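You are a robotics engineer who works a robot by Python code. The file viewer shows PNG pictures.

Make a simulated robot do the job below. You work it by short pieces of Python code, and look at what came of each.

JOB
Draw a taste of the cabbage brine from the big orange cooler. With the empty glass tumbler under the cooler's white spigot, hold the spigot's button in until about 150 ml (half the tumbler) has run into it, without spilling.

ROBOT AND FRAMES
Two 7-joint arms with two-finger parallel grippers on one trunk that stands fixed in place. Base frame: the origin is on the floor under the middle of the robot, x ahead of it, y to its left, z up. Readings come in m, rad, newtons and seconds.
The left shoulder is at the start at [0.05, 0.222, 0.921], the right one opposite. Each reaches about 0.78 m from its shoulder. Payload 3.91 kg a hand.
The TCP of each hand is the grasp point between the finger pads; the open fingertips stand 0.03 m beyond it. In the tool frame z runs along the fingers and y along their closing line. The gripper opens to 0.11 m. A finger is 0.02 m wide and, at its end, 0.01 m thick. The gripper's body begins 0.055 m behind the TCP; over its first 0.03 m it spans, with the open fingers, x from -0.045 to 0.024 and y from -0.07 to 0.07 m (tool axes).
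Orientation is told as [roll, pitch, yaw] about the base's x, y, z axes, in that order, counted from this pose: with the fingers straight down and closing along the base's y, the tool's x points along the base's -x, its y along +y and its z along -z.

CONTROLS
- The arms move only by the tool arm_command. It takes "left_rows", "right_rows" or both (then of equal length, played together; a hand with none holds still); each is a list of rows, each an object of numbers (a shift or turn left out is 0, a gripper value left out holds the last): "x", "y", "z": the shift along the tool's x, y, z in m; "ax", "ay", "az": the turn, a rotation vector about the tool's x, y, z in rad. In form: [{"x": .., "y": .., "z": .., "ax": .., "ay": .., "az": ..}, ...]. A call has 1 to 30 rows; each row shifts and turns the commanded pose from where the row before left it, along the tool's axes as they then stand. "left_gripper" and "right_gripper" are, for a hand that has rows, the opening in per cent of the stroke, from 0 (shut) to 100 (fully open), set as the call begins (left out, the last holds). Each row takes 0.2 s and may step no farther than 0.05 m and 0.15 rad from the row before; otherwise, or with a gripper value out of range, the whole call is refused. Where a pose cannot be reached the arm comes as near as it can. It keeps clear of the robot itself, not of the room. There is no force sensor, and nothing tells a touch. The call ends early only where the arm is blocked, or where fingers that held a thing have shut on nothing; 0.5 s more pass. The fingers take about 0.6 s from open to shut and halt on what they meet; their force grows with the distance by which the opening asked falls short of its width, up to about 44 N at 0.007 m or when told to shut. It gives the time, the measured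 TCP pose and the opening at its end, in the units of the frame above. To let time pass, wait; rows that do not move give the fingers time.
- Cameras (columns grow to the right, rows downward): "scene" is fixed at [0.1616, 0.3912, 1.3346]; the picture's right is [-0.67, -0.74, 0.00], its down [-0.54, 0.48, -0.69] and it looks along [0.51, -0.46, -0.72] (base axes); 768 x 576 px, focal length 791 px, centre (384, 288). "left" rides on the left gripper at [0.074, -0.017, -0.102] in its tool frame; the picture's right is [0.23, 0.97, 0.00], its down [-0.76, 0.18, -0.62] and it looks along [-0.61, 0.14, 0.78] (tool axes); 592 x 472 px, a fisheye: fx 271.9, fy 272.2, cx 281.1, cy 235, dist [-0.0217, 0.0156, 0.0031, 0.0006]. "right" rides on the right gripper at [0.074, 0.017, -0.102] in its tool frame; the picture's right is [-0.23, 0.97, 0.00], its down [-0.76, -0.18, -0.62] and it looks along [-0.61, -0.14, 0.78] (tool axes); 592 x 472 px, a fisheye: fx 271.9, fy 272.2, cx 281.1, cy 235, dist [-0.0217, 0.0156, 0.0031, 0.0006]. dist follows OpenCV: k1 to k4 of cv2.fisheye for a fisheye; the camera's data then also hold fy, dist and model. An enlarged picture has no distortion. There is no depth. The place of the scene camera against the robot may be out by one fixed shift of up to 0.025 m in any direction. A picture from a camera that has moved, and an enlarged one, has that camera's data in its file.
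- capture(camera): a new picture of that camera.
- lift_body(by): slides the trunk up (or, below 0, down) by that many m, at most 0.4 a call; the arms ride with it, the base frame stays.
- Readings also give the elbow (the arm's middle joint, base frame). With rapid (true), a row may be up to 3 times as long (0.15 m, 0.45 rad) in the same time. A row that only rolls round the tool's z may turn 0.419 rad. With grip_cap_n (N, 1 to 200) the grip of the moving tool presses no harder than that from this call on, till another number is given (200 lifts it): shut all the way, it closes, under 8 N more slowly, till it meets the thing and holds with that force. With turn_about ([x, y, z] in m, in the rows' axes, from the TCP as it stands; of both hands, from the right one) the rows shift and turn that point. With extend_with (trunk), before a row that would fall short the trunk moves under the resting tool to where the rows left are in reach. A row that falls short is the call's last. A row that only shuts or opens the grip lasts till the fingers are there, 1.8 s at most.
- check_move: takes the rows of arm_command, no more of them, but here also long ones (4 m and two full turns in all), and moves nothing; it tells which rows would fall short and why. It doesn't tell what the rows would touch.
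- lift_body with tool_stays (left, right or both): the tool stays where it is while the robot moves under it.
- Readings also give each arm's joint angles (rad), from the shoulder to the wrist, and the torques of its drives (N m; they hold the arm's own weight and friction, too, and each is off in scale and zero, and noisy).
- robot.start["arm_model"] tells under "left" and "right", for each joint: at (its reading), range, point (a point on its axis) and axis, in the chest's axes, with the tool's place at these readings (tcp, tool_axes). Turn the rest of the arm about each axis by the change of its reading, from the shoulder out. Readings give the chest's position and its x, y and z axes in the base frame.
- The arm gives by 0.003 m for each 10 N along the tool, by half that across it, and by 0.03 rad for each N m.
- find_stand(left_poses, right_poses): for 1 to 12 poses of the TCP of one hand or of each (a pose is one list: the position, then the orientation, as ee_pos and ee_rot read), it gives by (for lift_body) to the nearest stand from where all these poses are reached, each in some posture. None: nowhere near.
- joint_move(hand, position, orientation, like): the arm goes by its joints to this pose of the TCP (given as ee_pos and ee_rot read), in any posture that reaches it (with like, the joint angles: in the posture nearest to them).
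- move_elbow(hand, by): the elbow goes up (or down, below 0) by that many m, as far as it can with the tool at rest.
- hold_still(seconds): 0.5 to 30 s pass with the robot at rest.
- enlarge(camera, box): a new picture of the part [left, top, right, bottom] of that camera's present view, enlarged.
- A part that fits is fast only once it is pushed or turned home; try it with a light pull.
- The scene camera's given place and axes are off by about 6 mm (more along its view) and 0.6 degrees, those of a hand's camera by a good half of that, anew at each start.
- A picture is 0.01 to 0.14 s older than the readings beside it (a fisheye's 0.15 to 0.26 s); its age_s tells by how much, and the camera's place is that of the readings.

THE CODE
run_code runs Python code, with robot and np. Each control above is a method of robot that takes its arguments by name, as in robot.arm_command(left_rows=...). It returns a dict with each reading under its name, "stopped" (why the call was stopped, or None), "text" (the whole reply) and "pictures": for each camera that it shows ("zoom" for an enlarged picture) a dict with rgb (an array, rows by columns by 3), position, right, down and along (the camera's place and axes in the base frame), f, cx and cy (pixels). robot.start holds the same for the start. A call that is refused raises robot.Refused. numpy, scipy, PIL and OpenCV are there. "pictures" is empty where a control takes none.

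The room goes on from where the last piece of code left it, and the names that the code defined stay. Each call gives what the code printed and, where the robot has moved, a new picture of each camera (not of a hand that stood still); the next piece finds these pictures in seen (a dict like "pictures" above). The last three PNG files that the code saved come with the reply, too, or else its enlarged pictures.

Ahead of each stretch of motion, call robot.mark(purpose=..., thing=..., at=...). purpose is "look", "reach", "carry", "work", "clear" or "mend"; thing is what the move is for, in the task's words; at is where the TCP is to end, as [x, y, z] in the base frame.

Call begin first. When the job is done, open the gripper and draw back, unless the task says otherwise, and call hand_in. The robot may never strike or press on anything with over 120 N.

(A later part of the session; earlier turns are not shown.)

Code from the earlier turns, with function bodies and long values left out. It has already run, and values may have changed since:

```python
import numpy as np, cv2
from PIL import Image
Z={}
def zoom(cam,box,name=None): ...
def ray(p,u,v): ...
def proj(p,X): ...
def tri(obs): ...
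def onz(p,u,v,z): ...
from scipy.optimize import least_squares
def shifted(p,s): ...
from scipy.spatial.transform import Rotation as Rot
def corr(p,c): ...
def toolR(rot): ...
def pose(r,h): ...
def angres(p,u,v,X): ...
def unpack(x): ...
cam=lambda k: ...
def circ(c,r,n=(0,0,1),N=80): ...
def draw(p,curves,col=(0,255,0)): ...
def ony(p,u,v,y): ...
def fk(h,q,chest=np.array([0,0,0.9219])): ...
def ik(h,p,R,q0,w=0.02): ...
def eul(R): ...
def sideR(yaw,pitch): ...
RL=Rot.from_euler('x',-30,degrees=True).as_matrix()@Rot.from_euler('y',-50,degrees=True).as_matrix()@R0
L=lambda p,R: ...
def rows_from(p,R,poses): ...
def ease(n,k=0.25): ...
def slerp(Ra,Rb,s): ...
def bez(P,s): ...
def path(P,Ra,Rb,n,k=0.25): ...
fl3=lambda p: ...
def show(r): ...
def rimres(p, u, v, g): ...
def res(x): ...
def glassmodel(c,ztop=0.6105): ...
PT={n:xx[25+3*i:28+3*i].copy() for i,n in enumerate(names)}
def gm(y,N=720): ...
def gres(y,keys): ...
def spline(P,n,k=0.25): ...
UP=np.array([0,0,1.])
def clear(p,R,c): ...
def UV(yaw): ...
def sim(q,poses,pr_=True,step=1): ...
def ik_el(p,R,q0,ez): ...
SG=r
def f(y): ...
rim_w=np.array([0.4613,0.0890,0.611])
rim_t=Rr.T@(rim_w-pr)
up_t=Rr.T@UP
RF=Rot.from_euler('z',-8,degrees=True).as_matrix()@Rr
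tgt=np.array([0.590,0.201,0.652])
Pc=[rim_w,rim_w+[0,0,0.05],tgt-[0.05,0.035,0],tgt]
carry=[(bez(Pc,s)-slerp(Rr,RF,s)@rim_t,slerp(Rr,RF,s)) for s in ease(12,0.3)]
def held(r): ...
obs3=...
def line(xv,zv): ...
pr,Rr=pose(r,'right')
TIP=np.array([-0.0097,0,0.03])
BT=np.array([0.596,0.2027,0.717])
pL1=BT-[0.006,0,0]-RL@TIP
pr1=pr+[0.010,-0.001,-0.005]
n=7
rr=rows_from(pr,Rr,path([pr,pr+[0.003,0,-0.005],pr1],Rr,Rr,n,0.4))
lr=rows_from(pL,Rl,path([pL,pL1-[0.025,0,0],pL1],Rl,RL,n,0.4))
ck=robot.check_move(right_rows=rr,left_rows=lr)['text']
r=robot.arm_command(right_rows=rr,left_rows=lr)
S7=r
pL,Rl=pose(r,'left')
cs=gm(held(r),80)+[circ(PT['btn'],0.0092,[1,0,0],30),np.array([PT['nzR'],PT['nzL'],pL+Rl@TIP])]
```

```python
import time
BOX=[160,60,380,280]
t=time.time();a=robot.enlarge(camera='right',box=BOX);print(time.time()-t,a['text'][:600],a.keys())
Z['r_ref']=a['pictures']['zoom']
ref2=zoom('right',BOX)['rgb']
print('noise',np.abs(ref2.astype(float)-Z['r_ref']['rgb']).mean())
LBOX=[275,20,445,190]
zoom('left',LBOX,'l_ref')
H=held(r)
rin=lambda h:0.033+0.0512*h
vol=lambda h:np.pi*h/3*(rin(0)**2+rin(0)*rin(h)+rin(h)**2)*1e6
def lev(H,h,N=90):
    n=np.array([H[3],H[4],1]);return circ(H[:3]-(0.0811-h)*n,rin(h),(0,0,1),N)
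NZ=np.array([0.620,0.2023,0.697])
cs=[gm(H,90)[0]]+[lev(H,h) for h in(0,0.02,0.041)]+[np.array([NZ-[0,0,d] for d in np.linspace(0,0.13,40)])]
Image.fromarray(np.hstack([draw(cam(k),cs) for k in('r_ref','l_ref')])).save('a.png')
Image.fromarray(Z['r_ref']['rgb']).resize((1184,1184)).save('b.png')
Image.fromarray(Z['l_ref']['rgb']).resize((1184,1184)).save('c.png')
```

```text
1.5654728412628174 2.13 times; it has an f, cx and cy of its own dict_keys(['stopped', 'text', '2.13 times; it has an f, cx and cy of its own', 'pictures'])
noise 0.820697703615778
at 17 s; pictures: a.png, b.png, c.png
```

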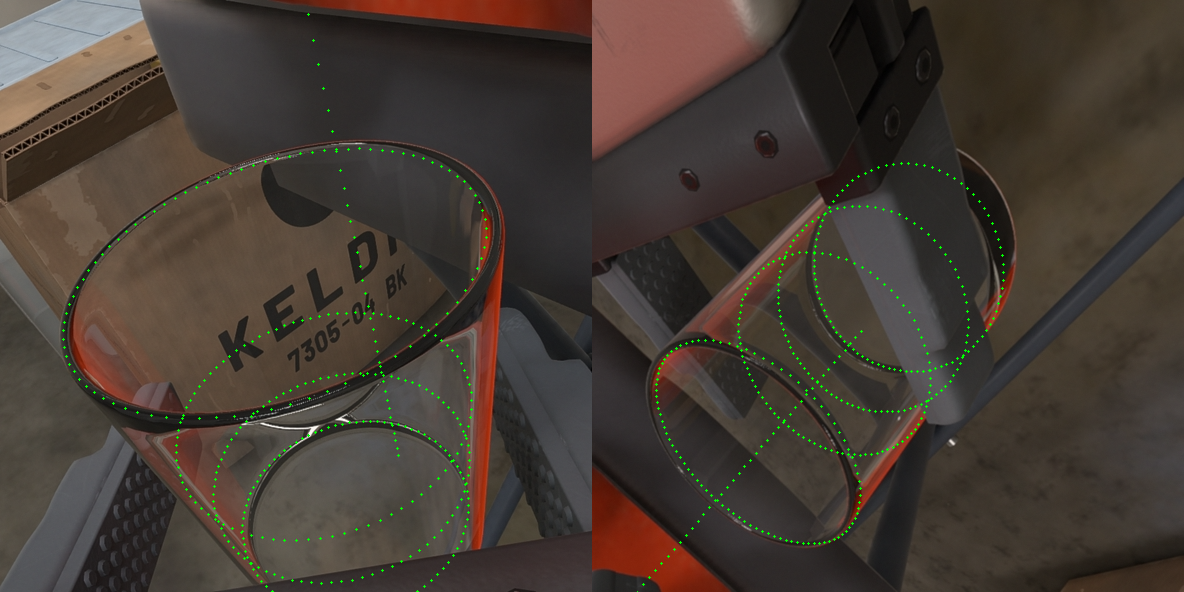

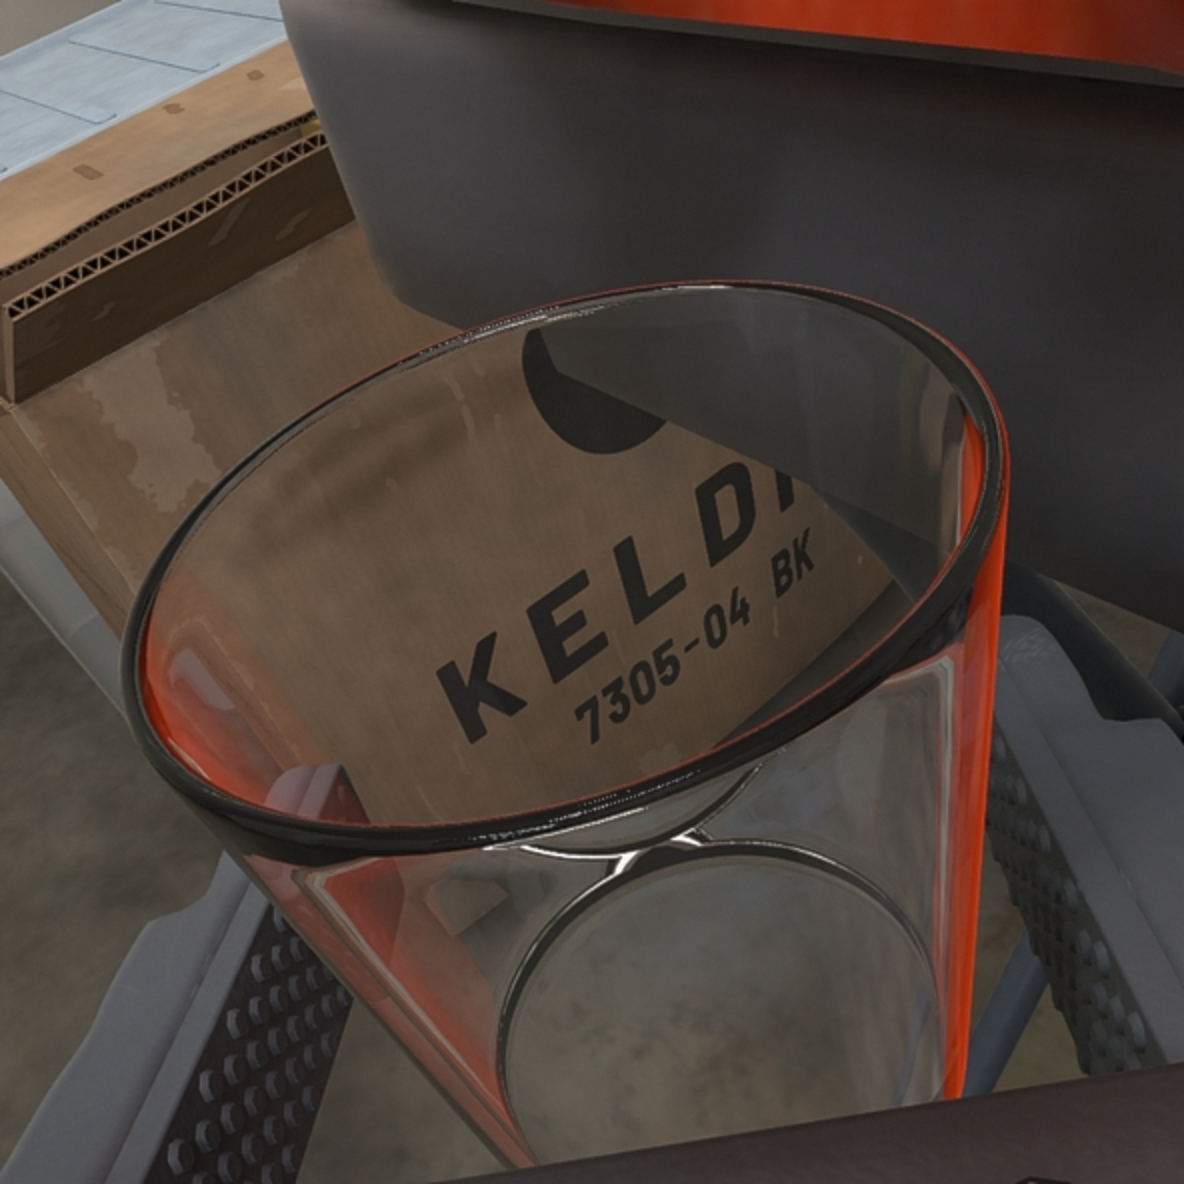

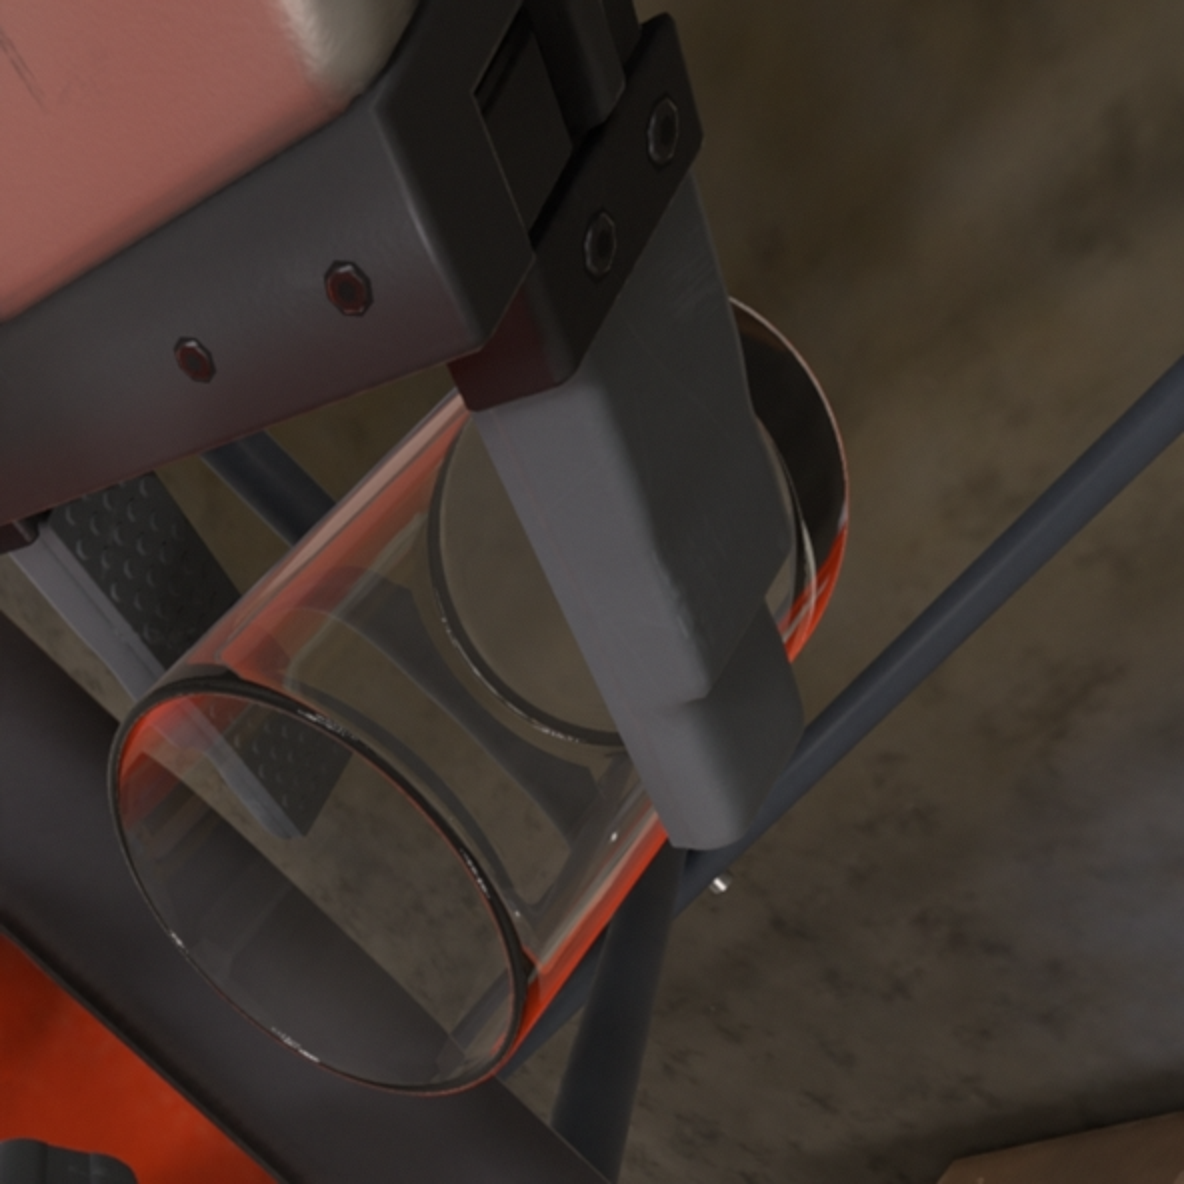

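```python
pc=cam('r_ref');REF=cv2.GaussianBlur((ref2.astype(np.float32)+Z['r_ref']['rgb'])/2,(0,0),1.2)
a0=np.arctan2(*(H[:2]-pc['position'][:2])[::-1])
HS=np.arange(-0.012,0.070,0.0005);PH=a0+np.radians(np.arange(-60,61,2.0))
zf=H[2]-0.0811
W=np.array([[[H[0]+rin(h)*np.cos(f),H[1]+rin(h)*np.sin(f),zf+h] for f in PH] for h in HS])
UVs=np.round(proj(pc,W.reshape(-1,3))).astype(int).reshape(len(HS),len(PH),2)
bad=np.zeros((592,592),np.uint8)
cv2.polylines(bad,[np.round(proj(pc,gm(H,200)[0])+[1,6]).astype(np.int32)],True,1,22)
sl=np.round(proj(pc,[NZ-[0,0,0.03],NZ-[0,0,0.135]])).astype(int)
cv2.line(bad,tuple(sl[0]),tuple(sl[1]),1,36)
VAL=bad[UVs[...,1],UVs[...,0]]==0
FM=np.zeros((592,592),np.uint8);cv2.circle(FM,(345,505),50,1,-1);FM=FM>0
def gauge(rgb):
    D=np.linalg.norm(cv2.GaussianBlur(rgb.astype(np.float32),(0,0),1.2)-REF,axis=2)
    fd=float(np.median(D[FM]));st=float(np.median(D[50:125,270:380].max(1)));bg=float(np.median(D[190:240,170:250]))
    thr=np.clip(0.4*fd,max(5,2.5*bg),22)
    b=(D[UVs[...,1],UVs[...,0]]>thr)
    sc=np.cumsum(((b-0.55)*VAL).sum(1));i=int(np.argmax(sc));h=HS[i]+0.00025
    lo=slice(max(0,i-11),i+1);hi=slice(i+1,i+13)
    conf=(b[lo]&VAL[lo]).sum()/max(1,VAL[lo].sum())-(b[hi]&VAL[hi]).sum()/max(1,VAL[hi].sum())
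    return dict(h=round(float(h),4),V=round(float(vol(max(h,0))),1),conf=round(float(conf),2),floor=round(fd,1),stream=round(st,1),bg=round(bg,1))
t=time.time();print(gauge(ref2),time.time()-t)
for h in(0.004,0.012,0.02,0.026,0.035,0.042):
    m=np.zeros((592,592),np.uint8);cv2.fillConvexPoly(m,cv2.convexHull(np.round(proj(pc,np.vstack([lev(H,h),lev(H,0)]))).astype(np.int32)),1)
    im=ref2.astype(float);im[m>0]=0.8*im[m>0]+0.2*np.array([150,145,100]);print(h,round(vol(h)),gauge(im))
print('capacity',vol(0.082))
dx=lambda d,dy=0,dz=0:dict(zip('xyz',map(float,Rl.T@np.array([d,dy,dz]))))
PRESS=[dx(0.009,-0.0005,-0.0008),dx(0.0055),dx(0.003)]
print(robot.check_move(left_rows=PRESS)['text'])
```

```text
{'h': -0.0118, 'V': 0.0, 'conf': 0.0, 'floor': 0.4, 'stream': 0.8, 'bg': 0.3} 0.018248558044433594
0.004 14 {'h': 0.0043, 'V': 14.6, 'conf': 0.95, 'floor': 18.1, 'stream': 0.8, 'bg': 0.3}
0.012 42 {'h': 0.0123, 'V': 42.7, 'conf': 0.98, 'floor': 18.1, 'stream': 0.8, 'bg': 0.3}
0.02 71 {'h': 0.0203, 'V': 71.5, 'conf': 0.99, 'floor': 18.1, 'stream': 0.8, 'bg': 0.3}
0.026 93 {'h': 0.0263, 'V': 93.5, 'conf': 0.99, 'floor': 18.1, 'stream': 0.8, 'bg': 0.3}
0.035 126 {'h': 0.0353, 'V': 127.3, 'conf': 0.99, 'floor': 18.1, 'stream': 0.8, 'bg': 0.3}
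0.042 153 {'h': 0.0423, 'V': 154.2, 'conf': 1.0, 'floor': 18.1, 'stream': 0.8, 'bg': 0.3}
capacity 317.7427642054925
every row is in reach
at 17 s; pictures: scene
```

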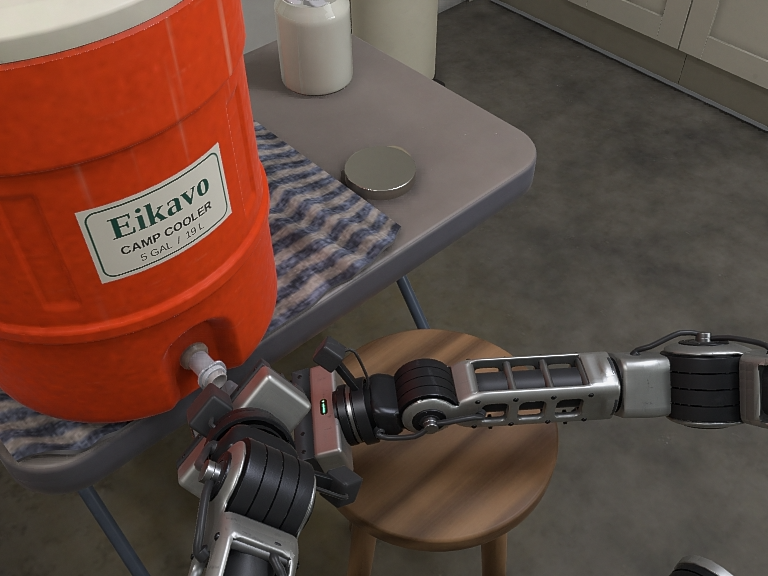

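```python
robot.mark(purpose='work',thing="spigot's button",at=fl3(pL+[0.0175,0,0]))
LOG=[];IM=[];TARGET=150;state='pressed';why=''
def release(nz=0):
    global state
    rr_=robot.arm_command(left_rows=[{'x':0.0}]*int(np.clip(nz,0,10))+[dx(-0.02),dx(-0.012)]);state='released';return rr_
t_open=S7['time_s']+0.65
r=robot.arm_command(left_rows=PRESS);SP=r
try:
    ends=[r['time_s']];smp=[];poor=0
    def plan(trip):
        if not smp: return None,None
        T=np.array([t+trip-0.24 for t,_ in smp]);Vv=np.array([v_ for _,v_ in smp])
        avg=Vv[-1]/max(0.3,T[-1]-t_open)
        rate=max(np.polyfit(T[-5:],Vv[-5:],1)[0],0.8*avg) if len(smp)>=2 else avg
        rate=max(rate,1.0)
        return float(np.min(T[-2:]+(TARGET-Vv[-2:])/rate))-0.42,rate
    while True:
        te=ends[-1]
        dl=max(0,(ends[-1]-ends[0])/(len(ends)-1)-0.5) if len(ends)>1 else 0.8
        trip=dl/2.5
        Trel,rate=plan(trip)
        if Trel is not None and Trel<te+dl:
            why='timed';r=release(round((Trel-te-trip)/0.2));break
        im=robot.enlarge(camera='right',box=BOX)['pictures']['zoom']['rgb'];g=gauge(im);IM.append(im)
        flowing=g['stream']>8 or g['floor']>5
        if g['conf']>0.5 and g['floor']>5 and g['V']>0: smp.append((te,g['V']));poor=0
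        else: poor+=1
        Trel,rate=plan(trip);LOG.append((te,g,Trel,rate,r['left_ee_pos']))
        if poor>=2 and not flowing: why='no flow';break
        if poor>=2 or te-ends[0]>25: why='unsure';r=release();break
        if Trel is not None and Trel-(te+dl)<0.5+trip:
            why='level';r=release(round((Trel-te-dl)/0.2));break
        r=robot.hold_still(seconds=0.5);ends.append(r['time_s'])
except Exception as e:
    print('error',repr(e))
    if state=='pressed': r=release()
print(state,why);show(SP);show(r)
for l in LOG:print(l)
fin=zoom('right',BOX,'r_fin')['rgb'];print('final',gauge(fin))
sel=[IM[i] for i in np.linspace(0,len(IM)-1,5).astype(int)]+[fin]
Image.fromarray(np.vstack([np.hstack(sel[:3]),np.hstack(sel[3:])])).save('a.png')
```

```text
released level
stopped: None t 18.4
left [0.5741, 0.2077, 0.7263] [-0.727, -0.724, 0.536] 0.0 q [1.653, 1.033, -1.635, 1.866, 1.051, -0.716, 1.344] tq [12.94, -1.69, 8.36, -1.93, -1.16, 1.58, -0.12] el [0.2178, 0.4685, 0.8337]
right [0.59, 0.1872, 0.6065] [0.001, 1.326, -2.196] 0.0754 q [0.958, -0.07, -1.114, 1.011, -2.258, 0.279, -0.086] tq [15.05, -3.89, 5.61, 5.45, -0.05, -1.56, -0.06] el [0.2957, -0.1839, 0.6601]
chest [-0.0001, 0.0005, 0.8201]
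stopped: None t 19.7
left [0.5453, 0.2066, 0.7277] [-0.734, -0.728, 0.542] 0.0 q [1.642, 1.101, -1.614, 1.99, 0.991, -0.752, 1.41] tq [9.78, -0.1, 6.76, -0.17, -0.44, 0.55, -0.04] el [0.2016, 0.4791, 0.8321]
right [0.5904, 0.187, 0.6061] [0.0, 1.325, -2.198] 0.0754 q [0.958, -0.07, -1.114, 1.011, -2.26, 0.279, -0.086] tq [14.9, -4.52, 5.66, 5.44, 0.01, -1.6, -0.04] el [0.2957, -0.1839, 0.6601]
chest [0.0004, 0.0003, 0.8201]
(18.4, {'h': 0.0088, 'V': 30.3, 'conf': 0.52, 'floor': 102.9, 'stream': 182.8, 'bg': 6.9}, 19.363663366336638, np.float64(91.8181818181813), [0.5741, 0.2077, 0.7263])
final {'h': 0.0173, 'V': 60.6, 'conf': 0.73, 'floor': 130.9, 'stream': 10.2, 'bg': 2.9}
at 20 s; pictures: scene, left, a.png
```

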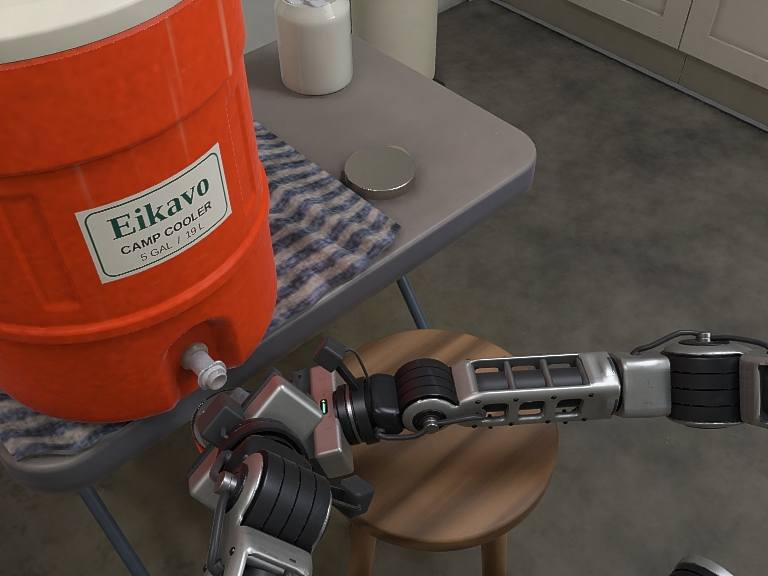

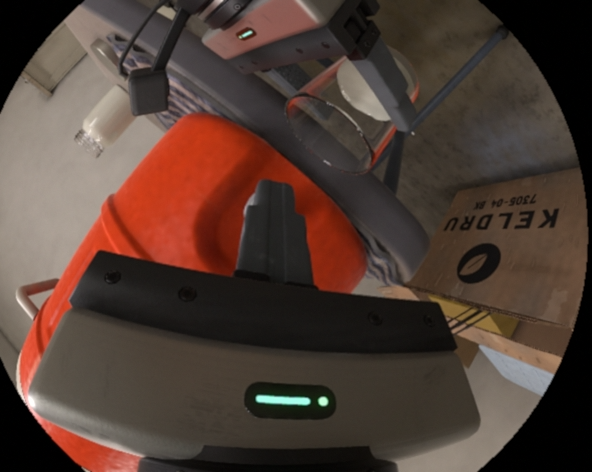

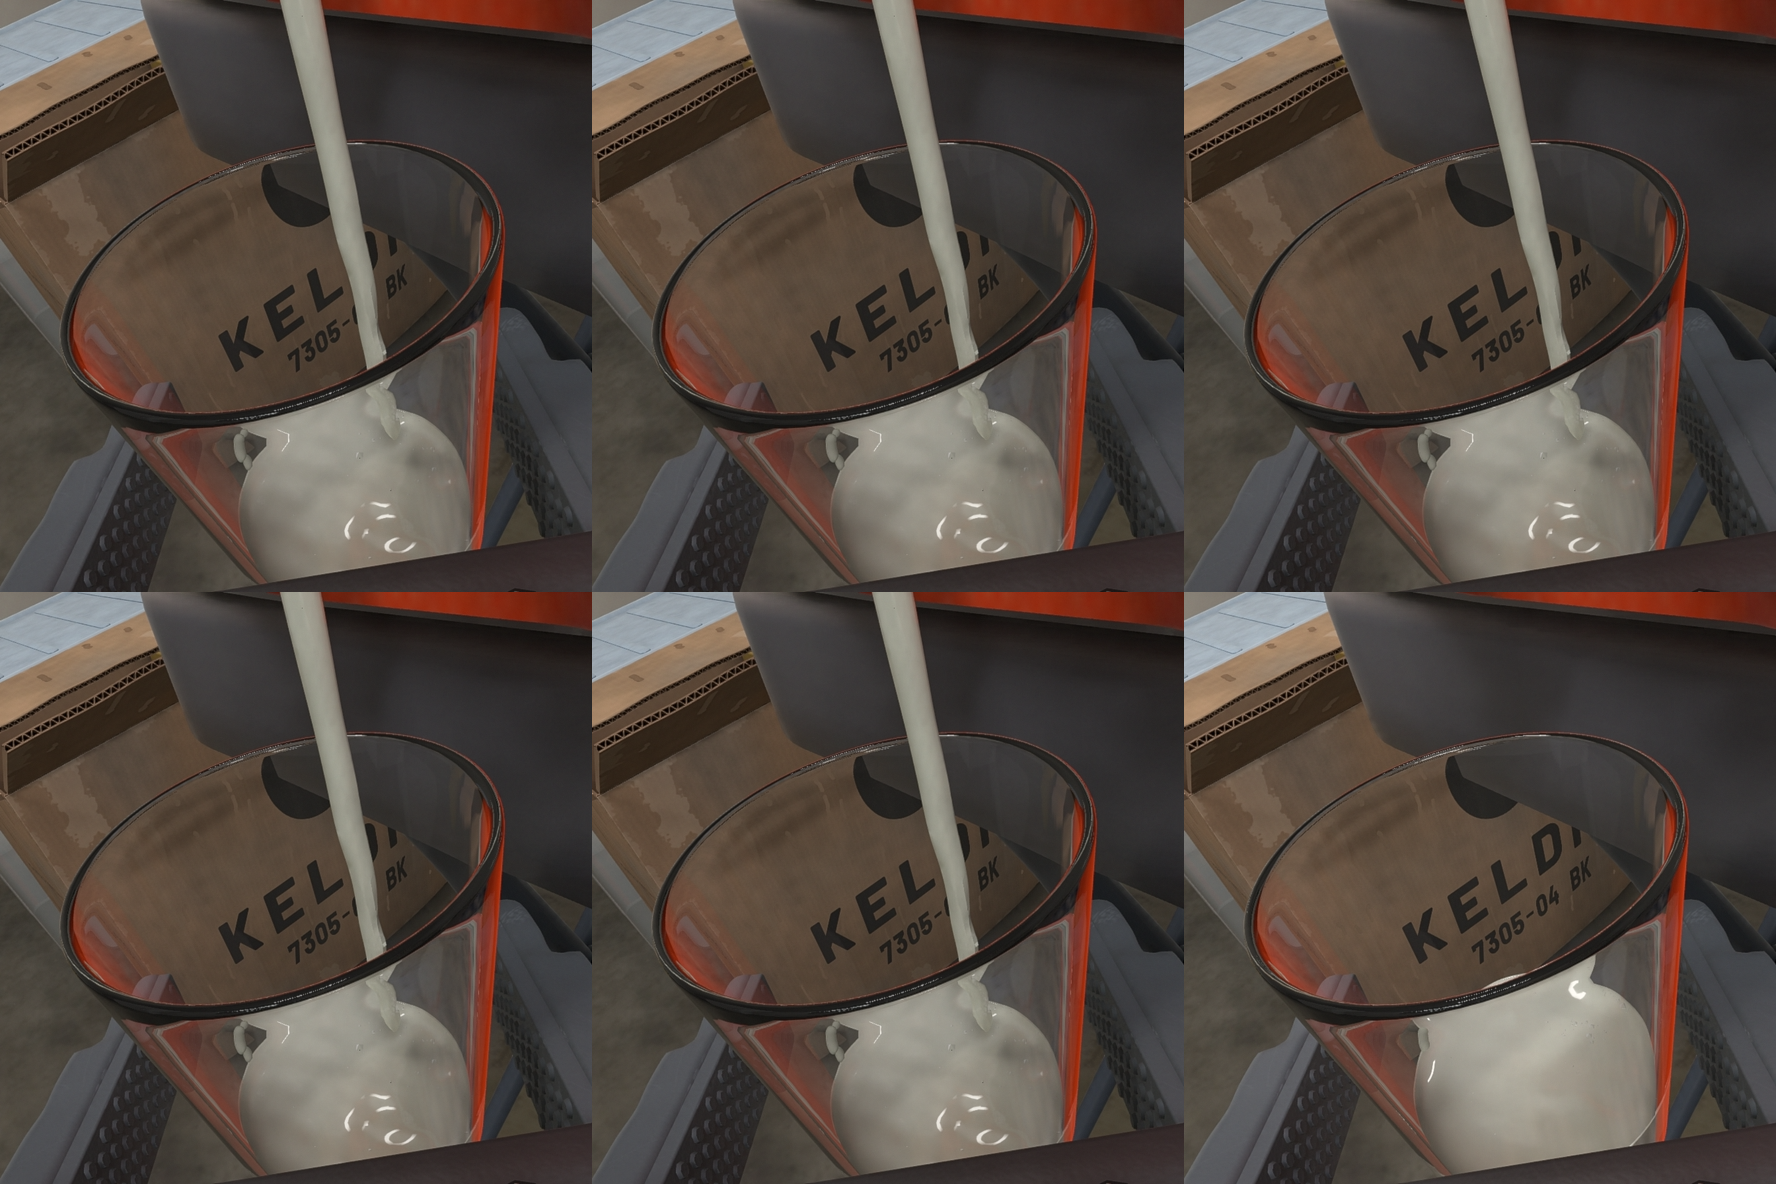

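```python
S8=r
print(S7['text'][:200]);print(SP['text'][:200]);print(S8['text'][:200])
zoom('right',BOX,'r_f2');zoom('left',LBOX,'l_f2')
def gauge(rgb):
    D=np.linalg.norm(cv2.GaussianBlur(rgb.astype(np.float32),(0,0),1.2)-REF,axis=2)
    fd=float(np.median(D[FM]));st=float(np.median(D[50:125,270:380].max(1)));bg=float(np.median(D[190:240,170:250]))
    b=(D[UVs[...,1],UVs[...,0]]>max(35,0.45*fd))
    sc=np.cumsum(((b-0.5)*VAL).sum(1));i=int(np.argmax(sc));h=HS[i]+0.00025
    lo=slice(max(0,i-11),i+1);hi=slice(i+1,i+13)
    conf=(b[lo]&VAL[lo]).sum()/max(1,VAL[lo].sum())-(b[hi]&VAL[hi]).sum()/max(1,VAL[hi].sum())
    return dict(h=round(float(h),4),V=round(float(vol(max(h,0))),1),conf=round(float(conf),2),floor=round(fd,1),stream=round(st,1),bg=round(bg,1))
print(gauge(IM[0]),gauge(fin),gauge(Z['r_f2']['rgb']))
h=gauge(Z['r_f2']['rgb'])['h']
cs=[gm(H,90)[0],lev(H,h)]
Image.fromarray(np.hstack([draw(cam(k),cs,(0,0,255)) for k in('r_f2','l_f2')])).resize((1776,888)).save('a.png')
```

```text
time_s: 17.5
left_ee_pos: [0.5585, 0.2092, 0.7283]
left_ee_rot: [-0.729, -0.722, 0.537]
left_grip_width: 0.0
left_joint angles: [1.663, 1.072, -1.637, 1.927, 1.037, -0.73, 1.37]
left_joint torques: [1
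time_s: 18.4
left_ee_pos: [0.5741, 0.2077, 0.7263]
left_ee_rot: [-0.727, -0.724, 0.536]
left_grip_width: 0.0
left_joint angles: [1.653, 1.033, -1.635, 1.866, 1.051, -0.716, 1.344]
left_joint torques: 
time_s: 19.7
left_ee_pos: [0.5453, 0.2066, 0.7277]
left_ee_rot: [-0.734, -0.728, 0.542]
left_grip_width: 0.0
left_joint angles: [1.642, 1.101, -1.614, 1.99, 0.991, -0.752, 1.41]
left_joint torques: [9
{'h': 0.0083, 'V': 28.6, 'conf': 0.53, 'floor': 102.9, 'stream': 182.8, 'bg': 6.9} {'h': 0.0173, 'V': 60.6, 'conf': 0.71, 'floor': 130.9, 'stream': 10.2, 'bg': 2.9} {'h': 0.0173, 'V': 60.6, 'conf': 0.71, 'floor': 121.5, 'stream': 6.4, 'bg': 1.9}
at 20 s; pictures: a.png
```

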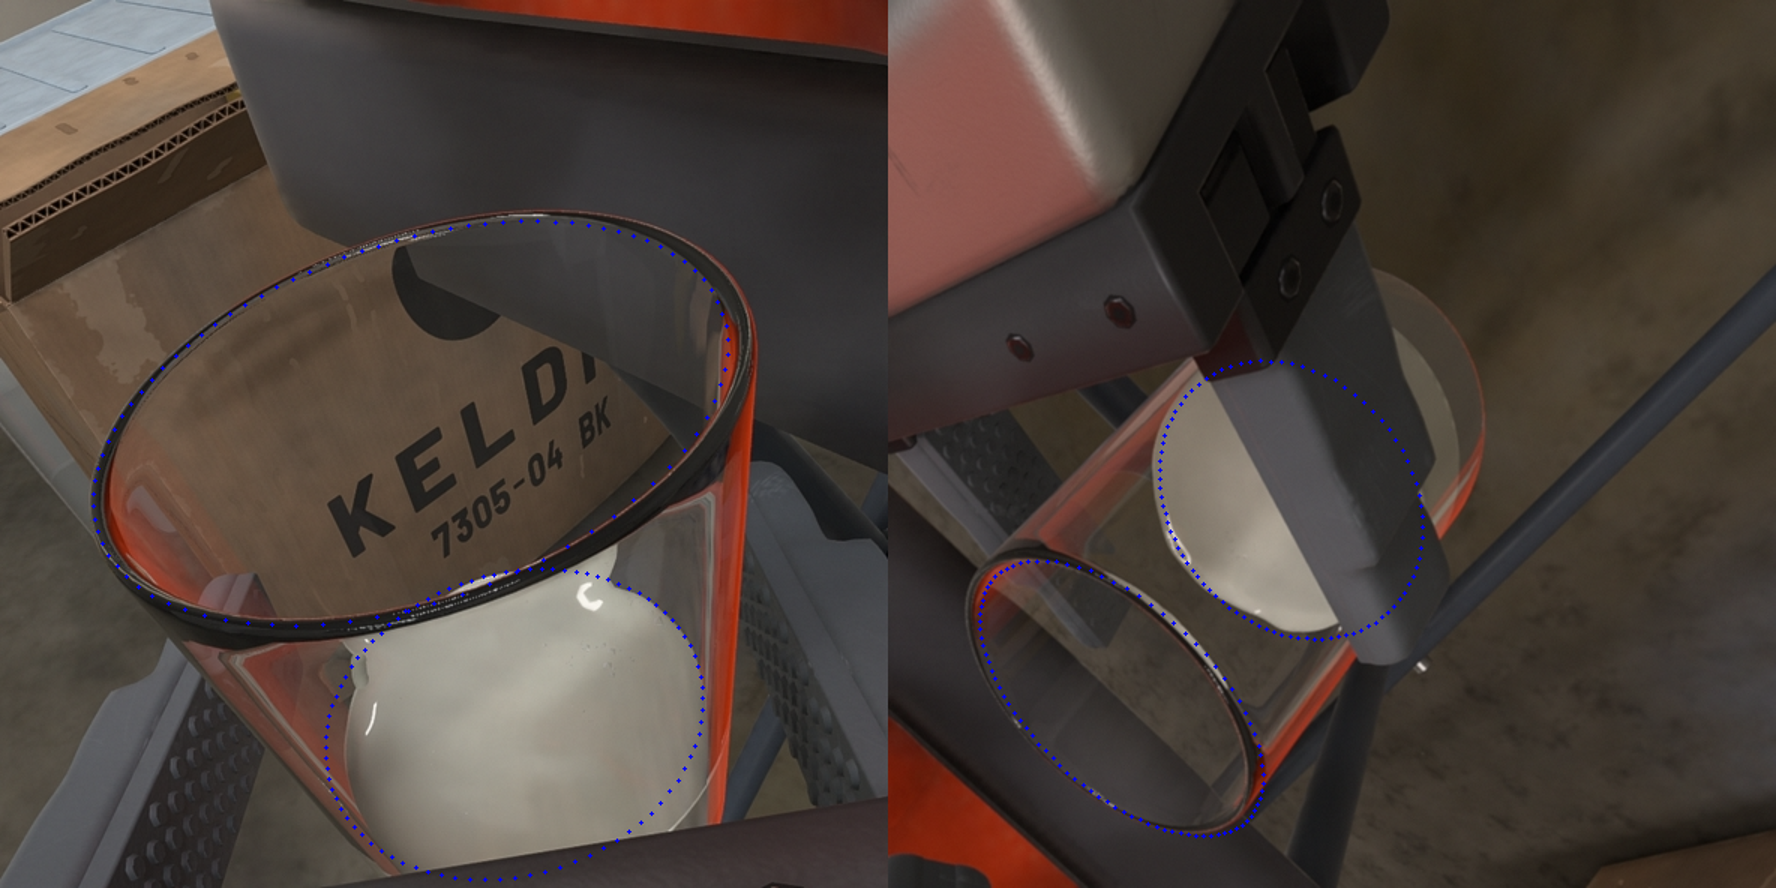

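```python
robot.mark(purpose='work',thing="spigot's button",at=fl3(pL+[0.0175,0,0]))
V0=55.;IM2=[];LOG=[];state='pressed'
t_open=S8['time_s']+0.55+0.25
def look():
    im=robot.enlarge(camera='right',box=BOX)['pictures']['zoom']['rgb'];IM2.append(im);return gauge(im)
r=robot.arm_command(left_rows=[dx(0.0145),dx(0.009),dx(0.0055),dx(0.003)]);SP2=r
try:
    t1=r['time_s'];t_open=max(t_open,t1-0.5);g1=look();LOG.append((t1,g1))
    if g1['V']>115: r=release()
    else:
        r=robot.hold_still(seconds=0.5);t2=r['time_s'];g2=look();LOG.append((t2,g2))
        dl=max(0,t2-t1-0.5);tp=t2+dl/2.5-0.24
        ra=V0/(0.82+dl);rb=(g2['V']-V0)/(tp-t_open-0.08)
        ok=g2['conf']>0.5 and 25<rb<80
        rate=0.5*(ra+rb) if ok else ra
        Tstop=tp-0.08+(151-g2['V'])/rate if ok else t_open+(145-V0)/ra
        slack=float(np.clip(Tstop-0.32-(t2+dl),0,1.0));nz=int(slack/0.2)
        time.sleep(slack-0.2*nz)
        r=release(nz);LOG.append((dl,ra,rb,slack,t_open))
except Exception as e:
    print('error',repr(e))
    if state=='pressed': r=release()
show(SP2);show(r);S9=r
for l in LOG:print(l)
fin=zoom('right',BOX,'r_f3')['rgb'];g=gauge(fin);print('final',g);zoom('left',LBOX,'l_f3')
cs=[gm(H,90)[0],lev(H,0.041)]
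Image.fromarray(np.vstack([np.hstack([IM2[0],IM2[-1]]),np.hstack([draw(cam(k),cs,(0,0,255)) for k in('r_f3','l_f3')])])).save('a.png')
```

```text
stopped: None t 20.8
left [0.5726, 0.2072, 0.7286] [-0.73, -0.725, 0.534] 0.0 q [1.634, 1.033, -1.609, 1.866, 1.052, -0.723, 1.333] tq [13.29, -0.31, 7.76, -3.26, -1.24, 1.16, -0.16] el [0.2195, 0.4683, 0.832]
right [0.59, 0.1872, 0.6064] [0.003, 1.325, -2.194] 0.0754 q [0.958, -0.07, -1.114, 1.011, -2.258, 0.279, -0.087] tq [15.5, -3.98, 5.35, 5.61, 0.03, -1.62, -0.02] el [0.2957, -0.1839, 0.6601]
chest [-0.0001, 0.0004, 0.8201]
stopped: None t 22.8
left [0.5442, 0.2075, 0.7265] [-0.736, -0.729, 0.543] 0.0 q [1.651, 1.105, -1.628, 1.995, 0.986, -0.747, 1.419] tq [9.95, 0.07, 6.89, -0.23, -0.45, 0.46, -0.11] el [0.2005, 0.4774, 0.8327]
right [0.5905, 0.187, 0.6058] [0.002, 1.325, -2.198] 0.0755 q [0.958, -0.07, -1.114, 1.011, -2.258, 0.279, -0.087] tq [15.34, -4.77, 5.78, 5.5, -0.01, -1.68, -0.03] el [0.2957, -0.1839, 0.6601]
chest [0.0004, 0.0004, 0.8203]
(20.8, {'h': 0.0238, 'V': 84.3, 'conf': 0.52, 'floor': 107.8, 'stream': 175.9, 'bg': 11.7})
(21.6, {'h': 0.0328, 'V': 117.8, 'conf': 0.8, 'floor': 113.5, 'stream': 200.5, 'bg': 2.6})
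(0.3000000000000007, 49.10714285714283, 69.77777777777746, 0.0, 20.5)
final {'h': 0.0338, 'V': 121.6, 'conf': 0.84, 'floor': 112.1, 'stream': 10.1, 'bg': 3.0}
at 23 s; pictures: scene, a.png
```

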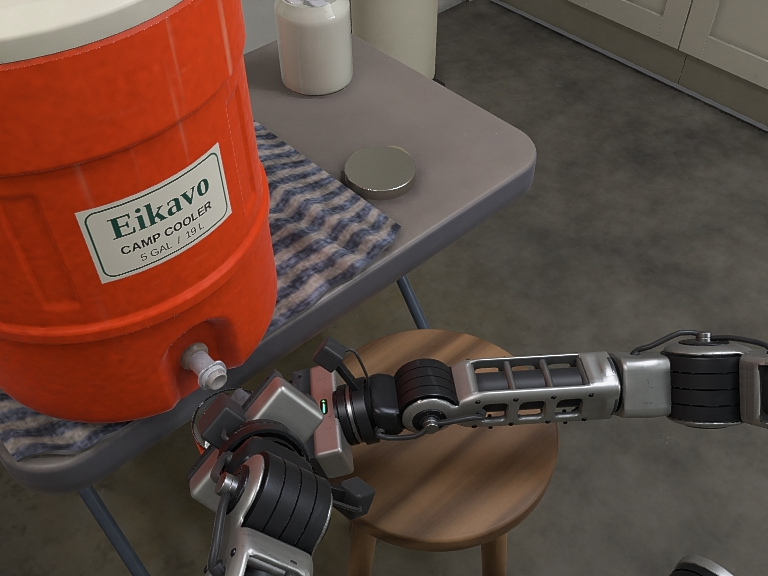

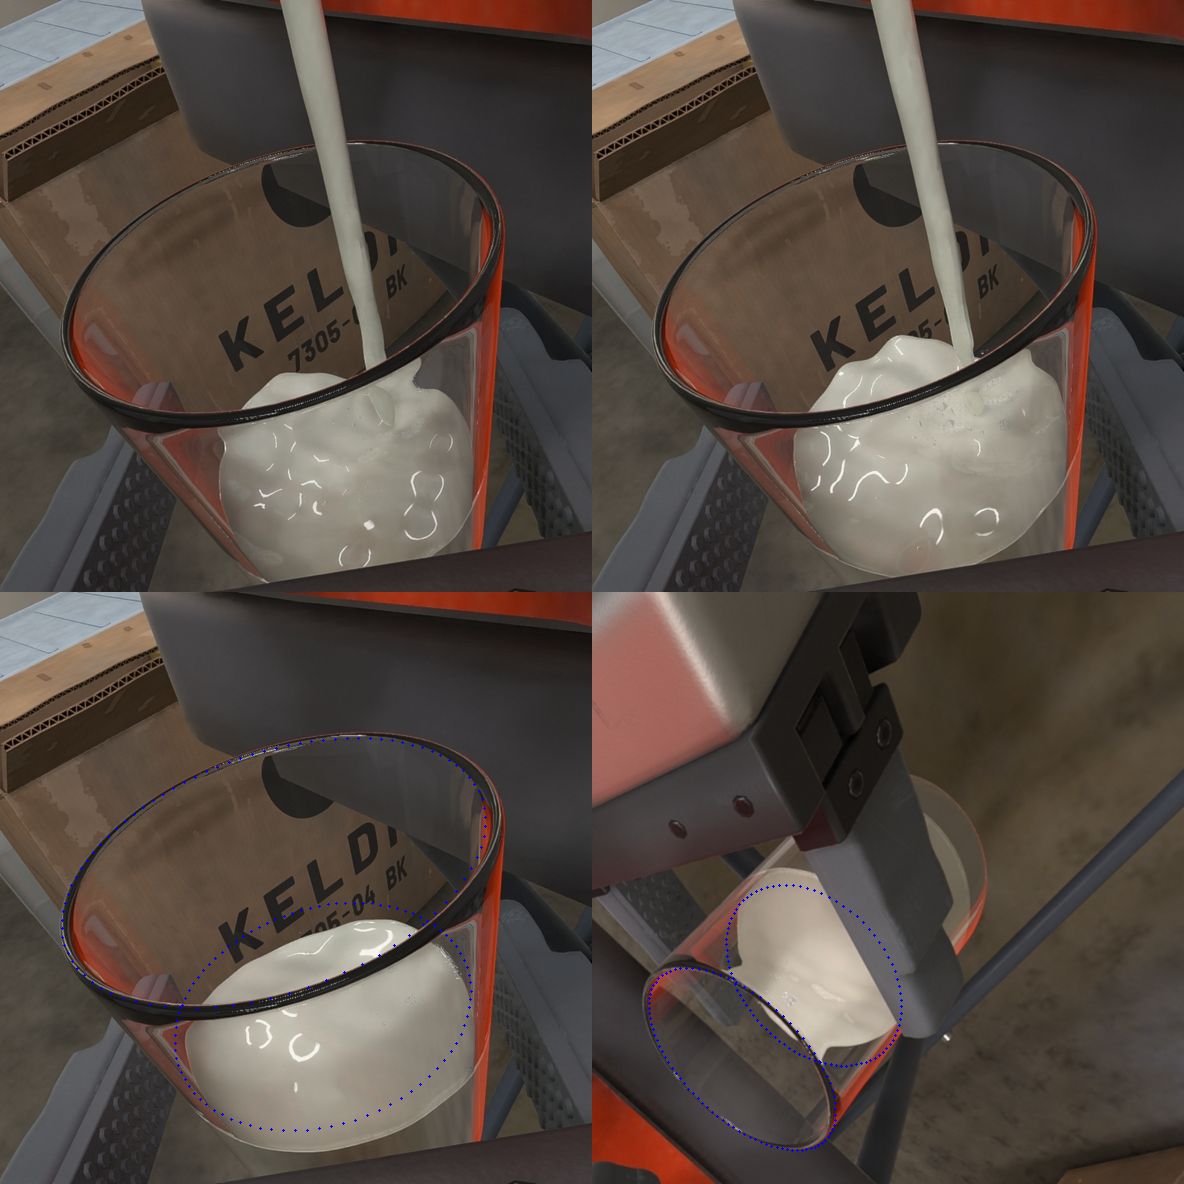

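```python
r=robot.hold_still(seconds=1.5);S10=r;print(r['time_s'])
fin=zoom('right',BOX,'r_f4')['rgb'];g=gauge(fin);print('final',g);zoom('left',LBOX,'l_f4')
Image.fromarray(Z['r_f4']['rgb']).resize((1184,1184),Image.LANCZOS).save('b.png')
Image.fromarray(Z['l_f4']['rgb']).resize((1184,1184),Image.LANCZOS).save('c.png')
```

```text
24.3
final {'h': 0.0363, 'V': 131.1, 'conf': 0.83, 'floor': 116.1, 'stream': 11.0, 'bg': 2.3}
at 24 s; pictures: scene, b.png, c.png
```

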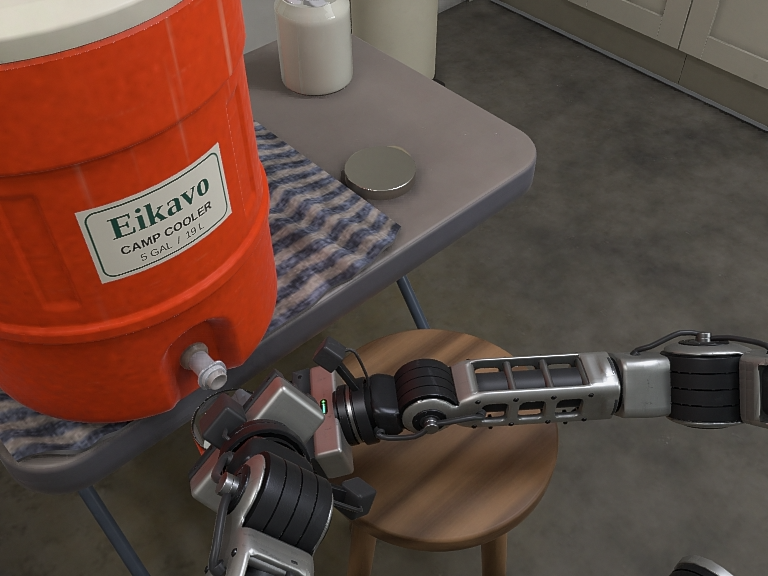

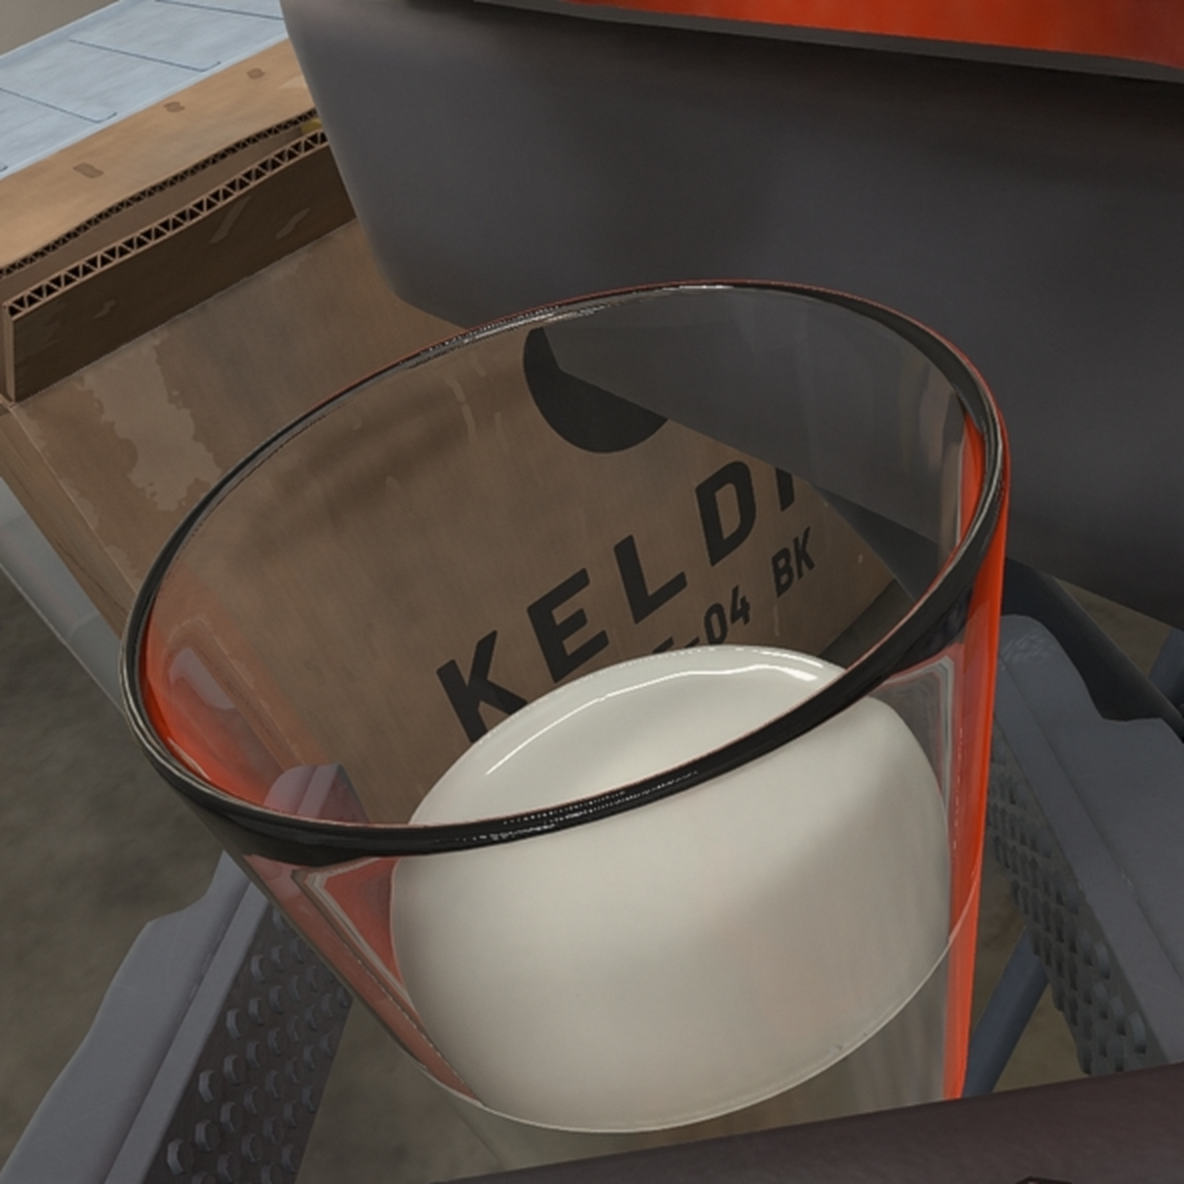

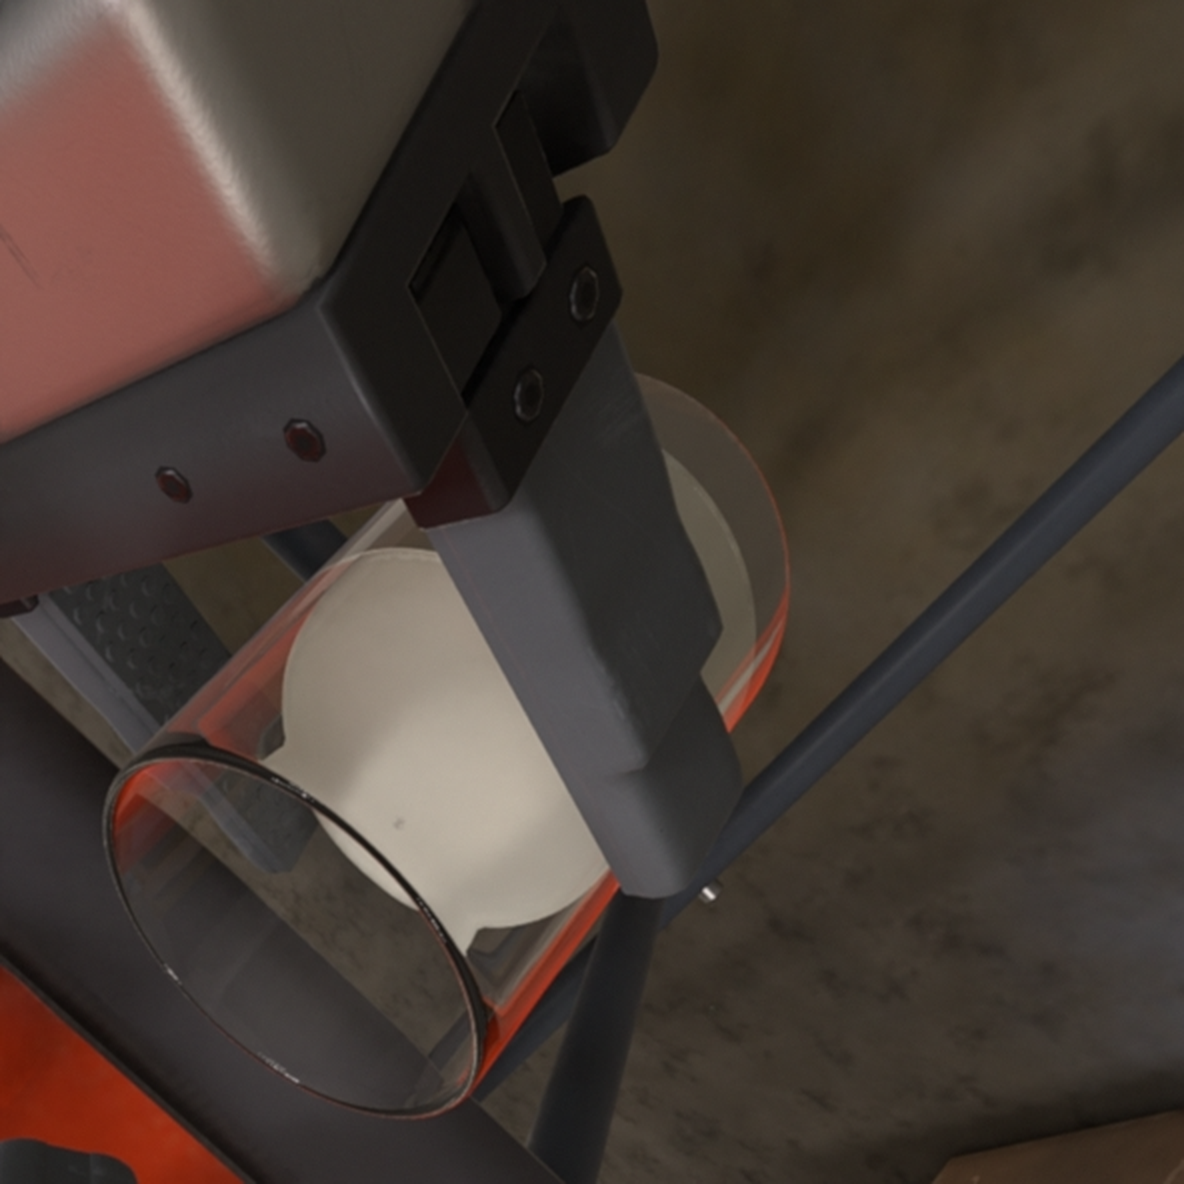

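```python
D_={('r_f4','rim'):[(130,680),(150,592),(250,460),(420,356),(560,306),(720,285),(880,309),(960,365),(995,460),(965,565),(880,662),(700,765),(560,815),(400,835),(260,818),(170,768)],
('r_f4','liq'):[(412,820),(470,745),(550,692),(650,655),(725,645),(800,652),(838,668),(550,1126),(620,1132),(750,1105),(850,1050)],
('r_f4','flo'):[(503,1040),(530,955),(600,880),(720,848),(820,862),(900,920),(930,980)],
('l_f4','rim'):[(108,830),(125,775),(185,750),(280,782),(370,850),(430,920),(478,1010),(465,1090),(410,1115),(290,1073),(172,975),(120,890)],
('l_f4','liq'):[(283,710),(297,635),(380,550),(435,551),(480,928),(560,912),(350,860),(410,906)],
('l_ref','rim'):[(115,780),(135,710),(210,682),(320,722),(420,805),(480,885),(520,980),(500,1060),(430,1090),(300,1048),(180,940),(128,850)],
('l_ref','flo'):[(433,540),(450,630),(510,705),(575,738),(620,742),(445,460)]}
def fres(y):
    c=y[:3];n=np.array([y[3],y[4],1]);dep,rf,hl=y[5:8];out=[]
    rl=rf+(0.0373-rf)*hl/dep
    cv={'rim':circ(c,0.0386,n,1500),'flo':circ(c-dep*n,rf,n,1500),'liq':circ(c-(dep-hl)*n,rl,(y[14],y[15],1),1500)}
    for (k,w),pp in D_.items():
        p=cam(k)
        if k=='l_f4':p=shifted(p,y[8:11])
        if k=='l_ref':p=shifted(p,y[11:14])
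        uv=proj(p,cv[w])
        for q in np.array(pp)/2:
            i=np.argmin(((uv[:-1]-q)**2).sum(1));t=uv[i+1]-uv[i];t/=np.linalg.norm(t);e=q-uv[i];out.append(t[0]*e[1]-t[1]*e[0])
    return np.r_[np.array(out)/1.5,y[8:14]/0.002,y[14:16]/0.02,y[3:5]/0.02]
rs=least_squares(fres,np.r_[H,0.081,0.033,0.036,np.zeros(8)],x_scale=0.01);y=rs.x;print(y,np.abs(rs.fun).max())
dep,rf,hl=y[5:8]
vv=lambda h:np.pi*h/3*(rf**2+rf*(rf+(0.0373-rf)*h/dep)+(rf+(0.0373-rf)*h/dep)**2)*1e6
print('V',vv(hl),'cap',vv(dep+0.001),'ratio',vv(hl)/vv(dep+0.001))
```

```text
[ 0.5993  0.1986  0.6459  0.0059  0.0061  0.0802  0.032   0.034  -0.0006
 -0.0017  0.0005 -0.0009 -0.0014 -0.0007 -0.0807 -0.0562] 4.032552763354832
V 117.49594759371497 cap 307.7135277427479 ratio 0.3818354963319746
at 24 s; pictures: none, as the robot has not moved
```

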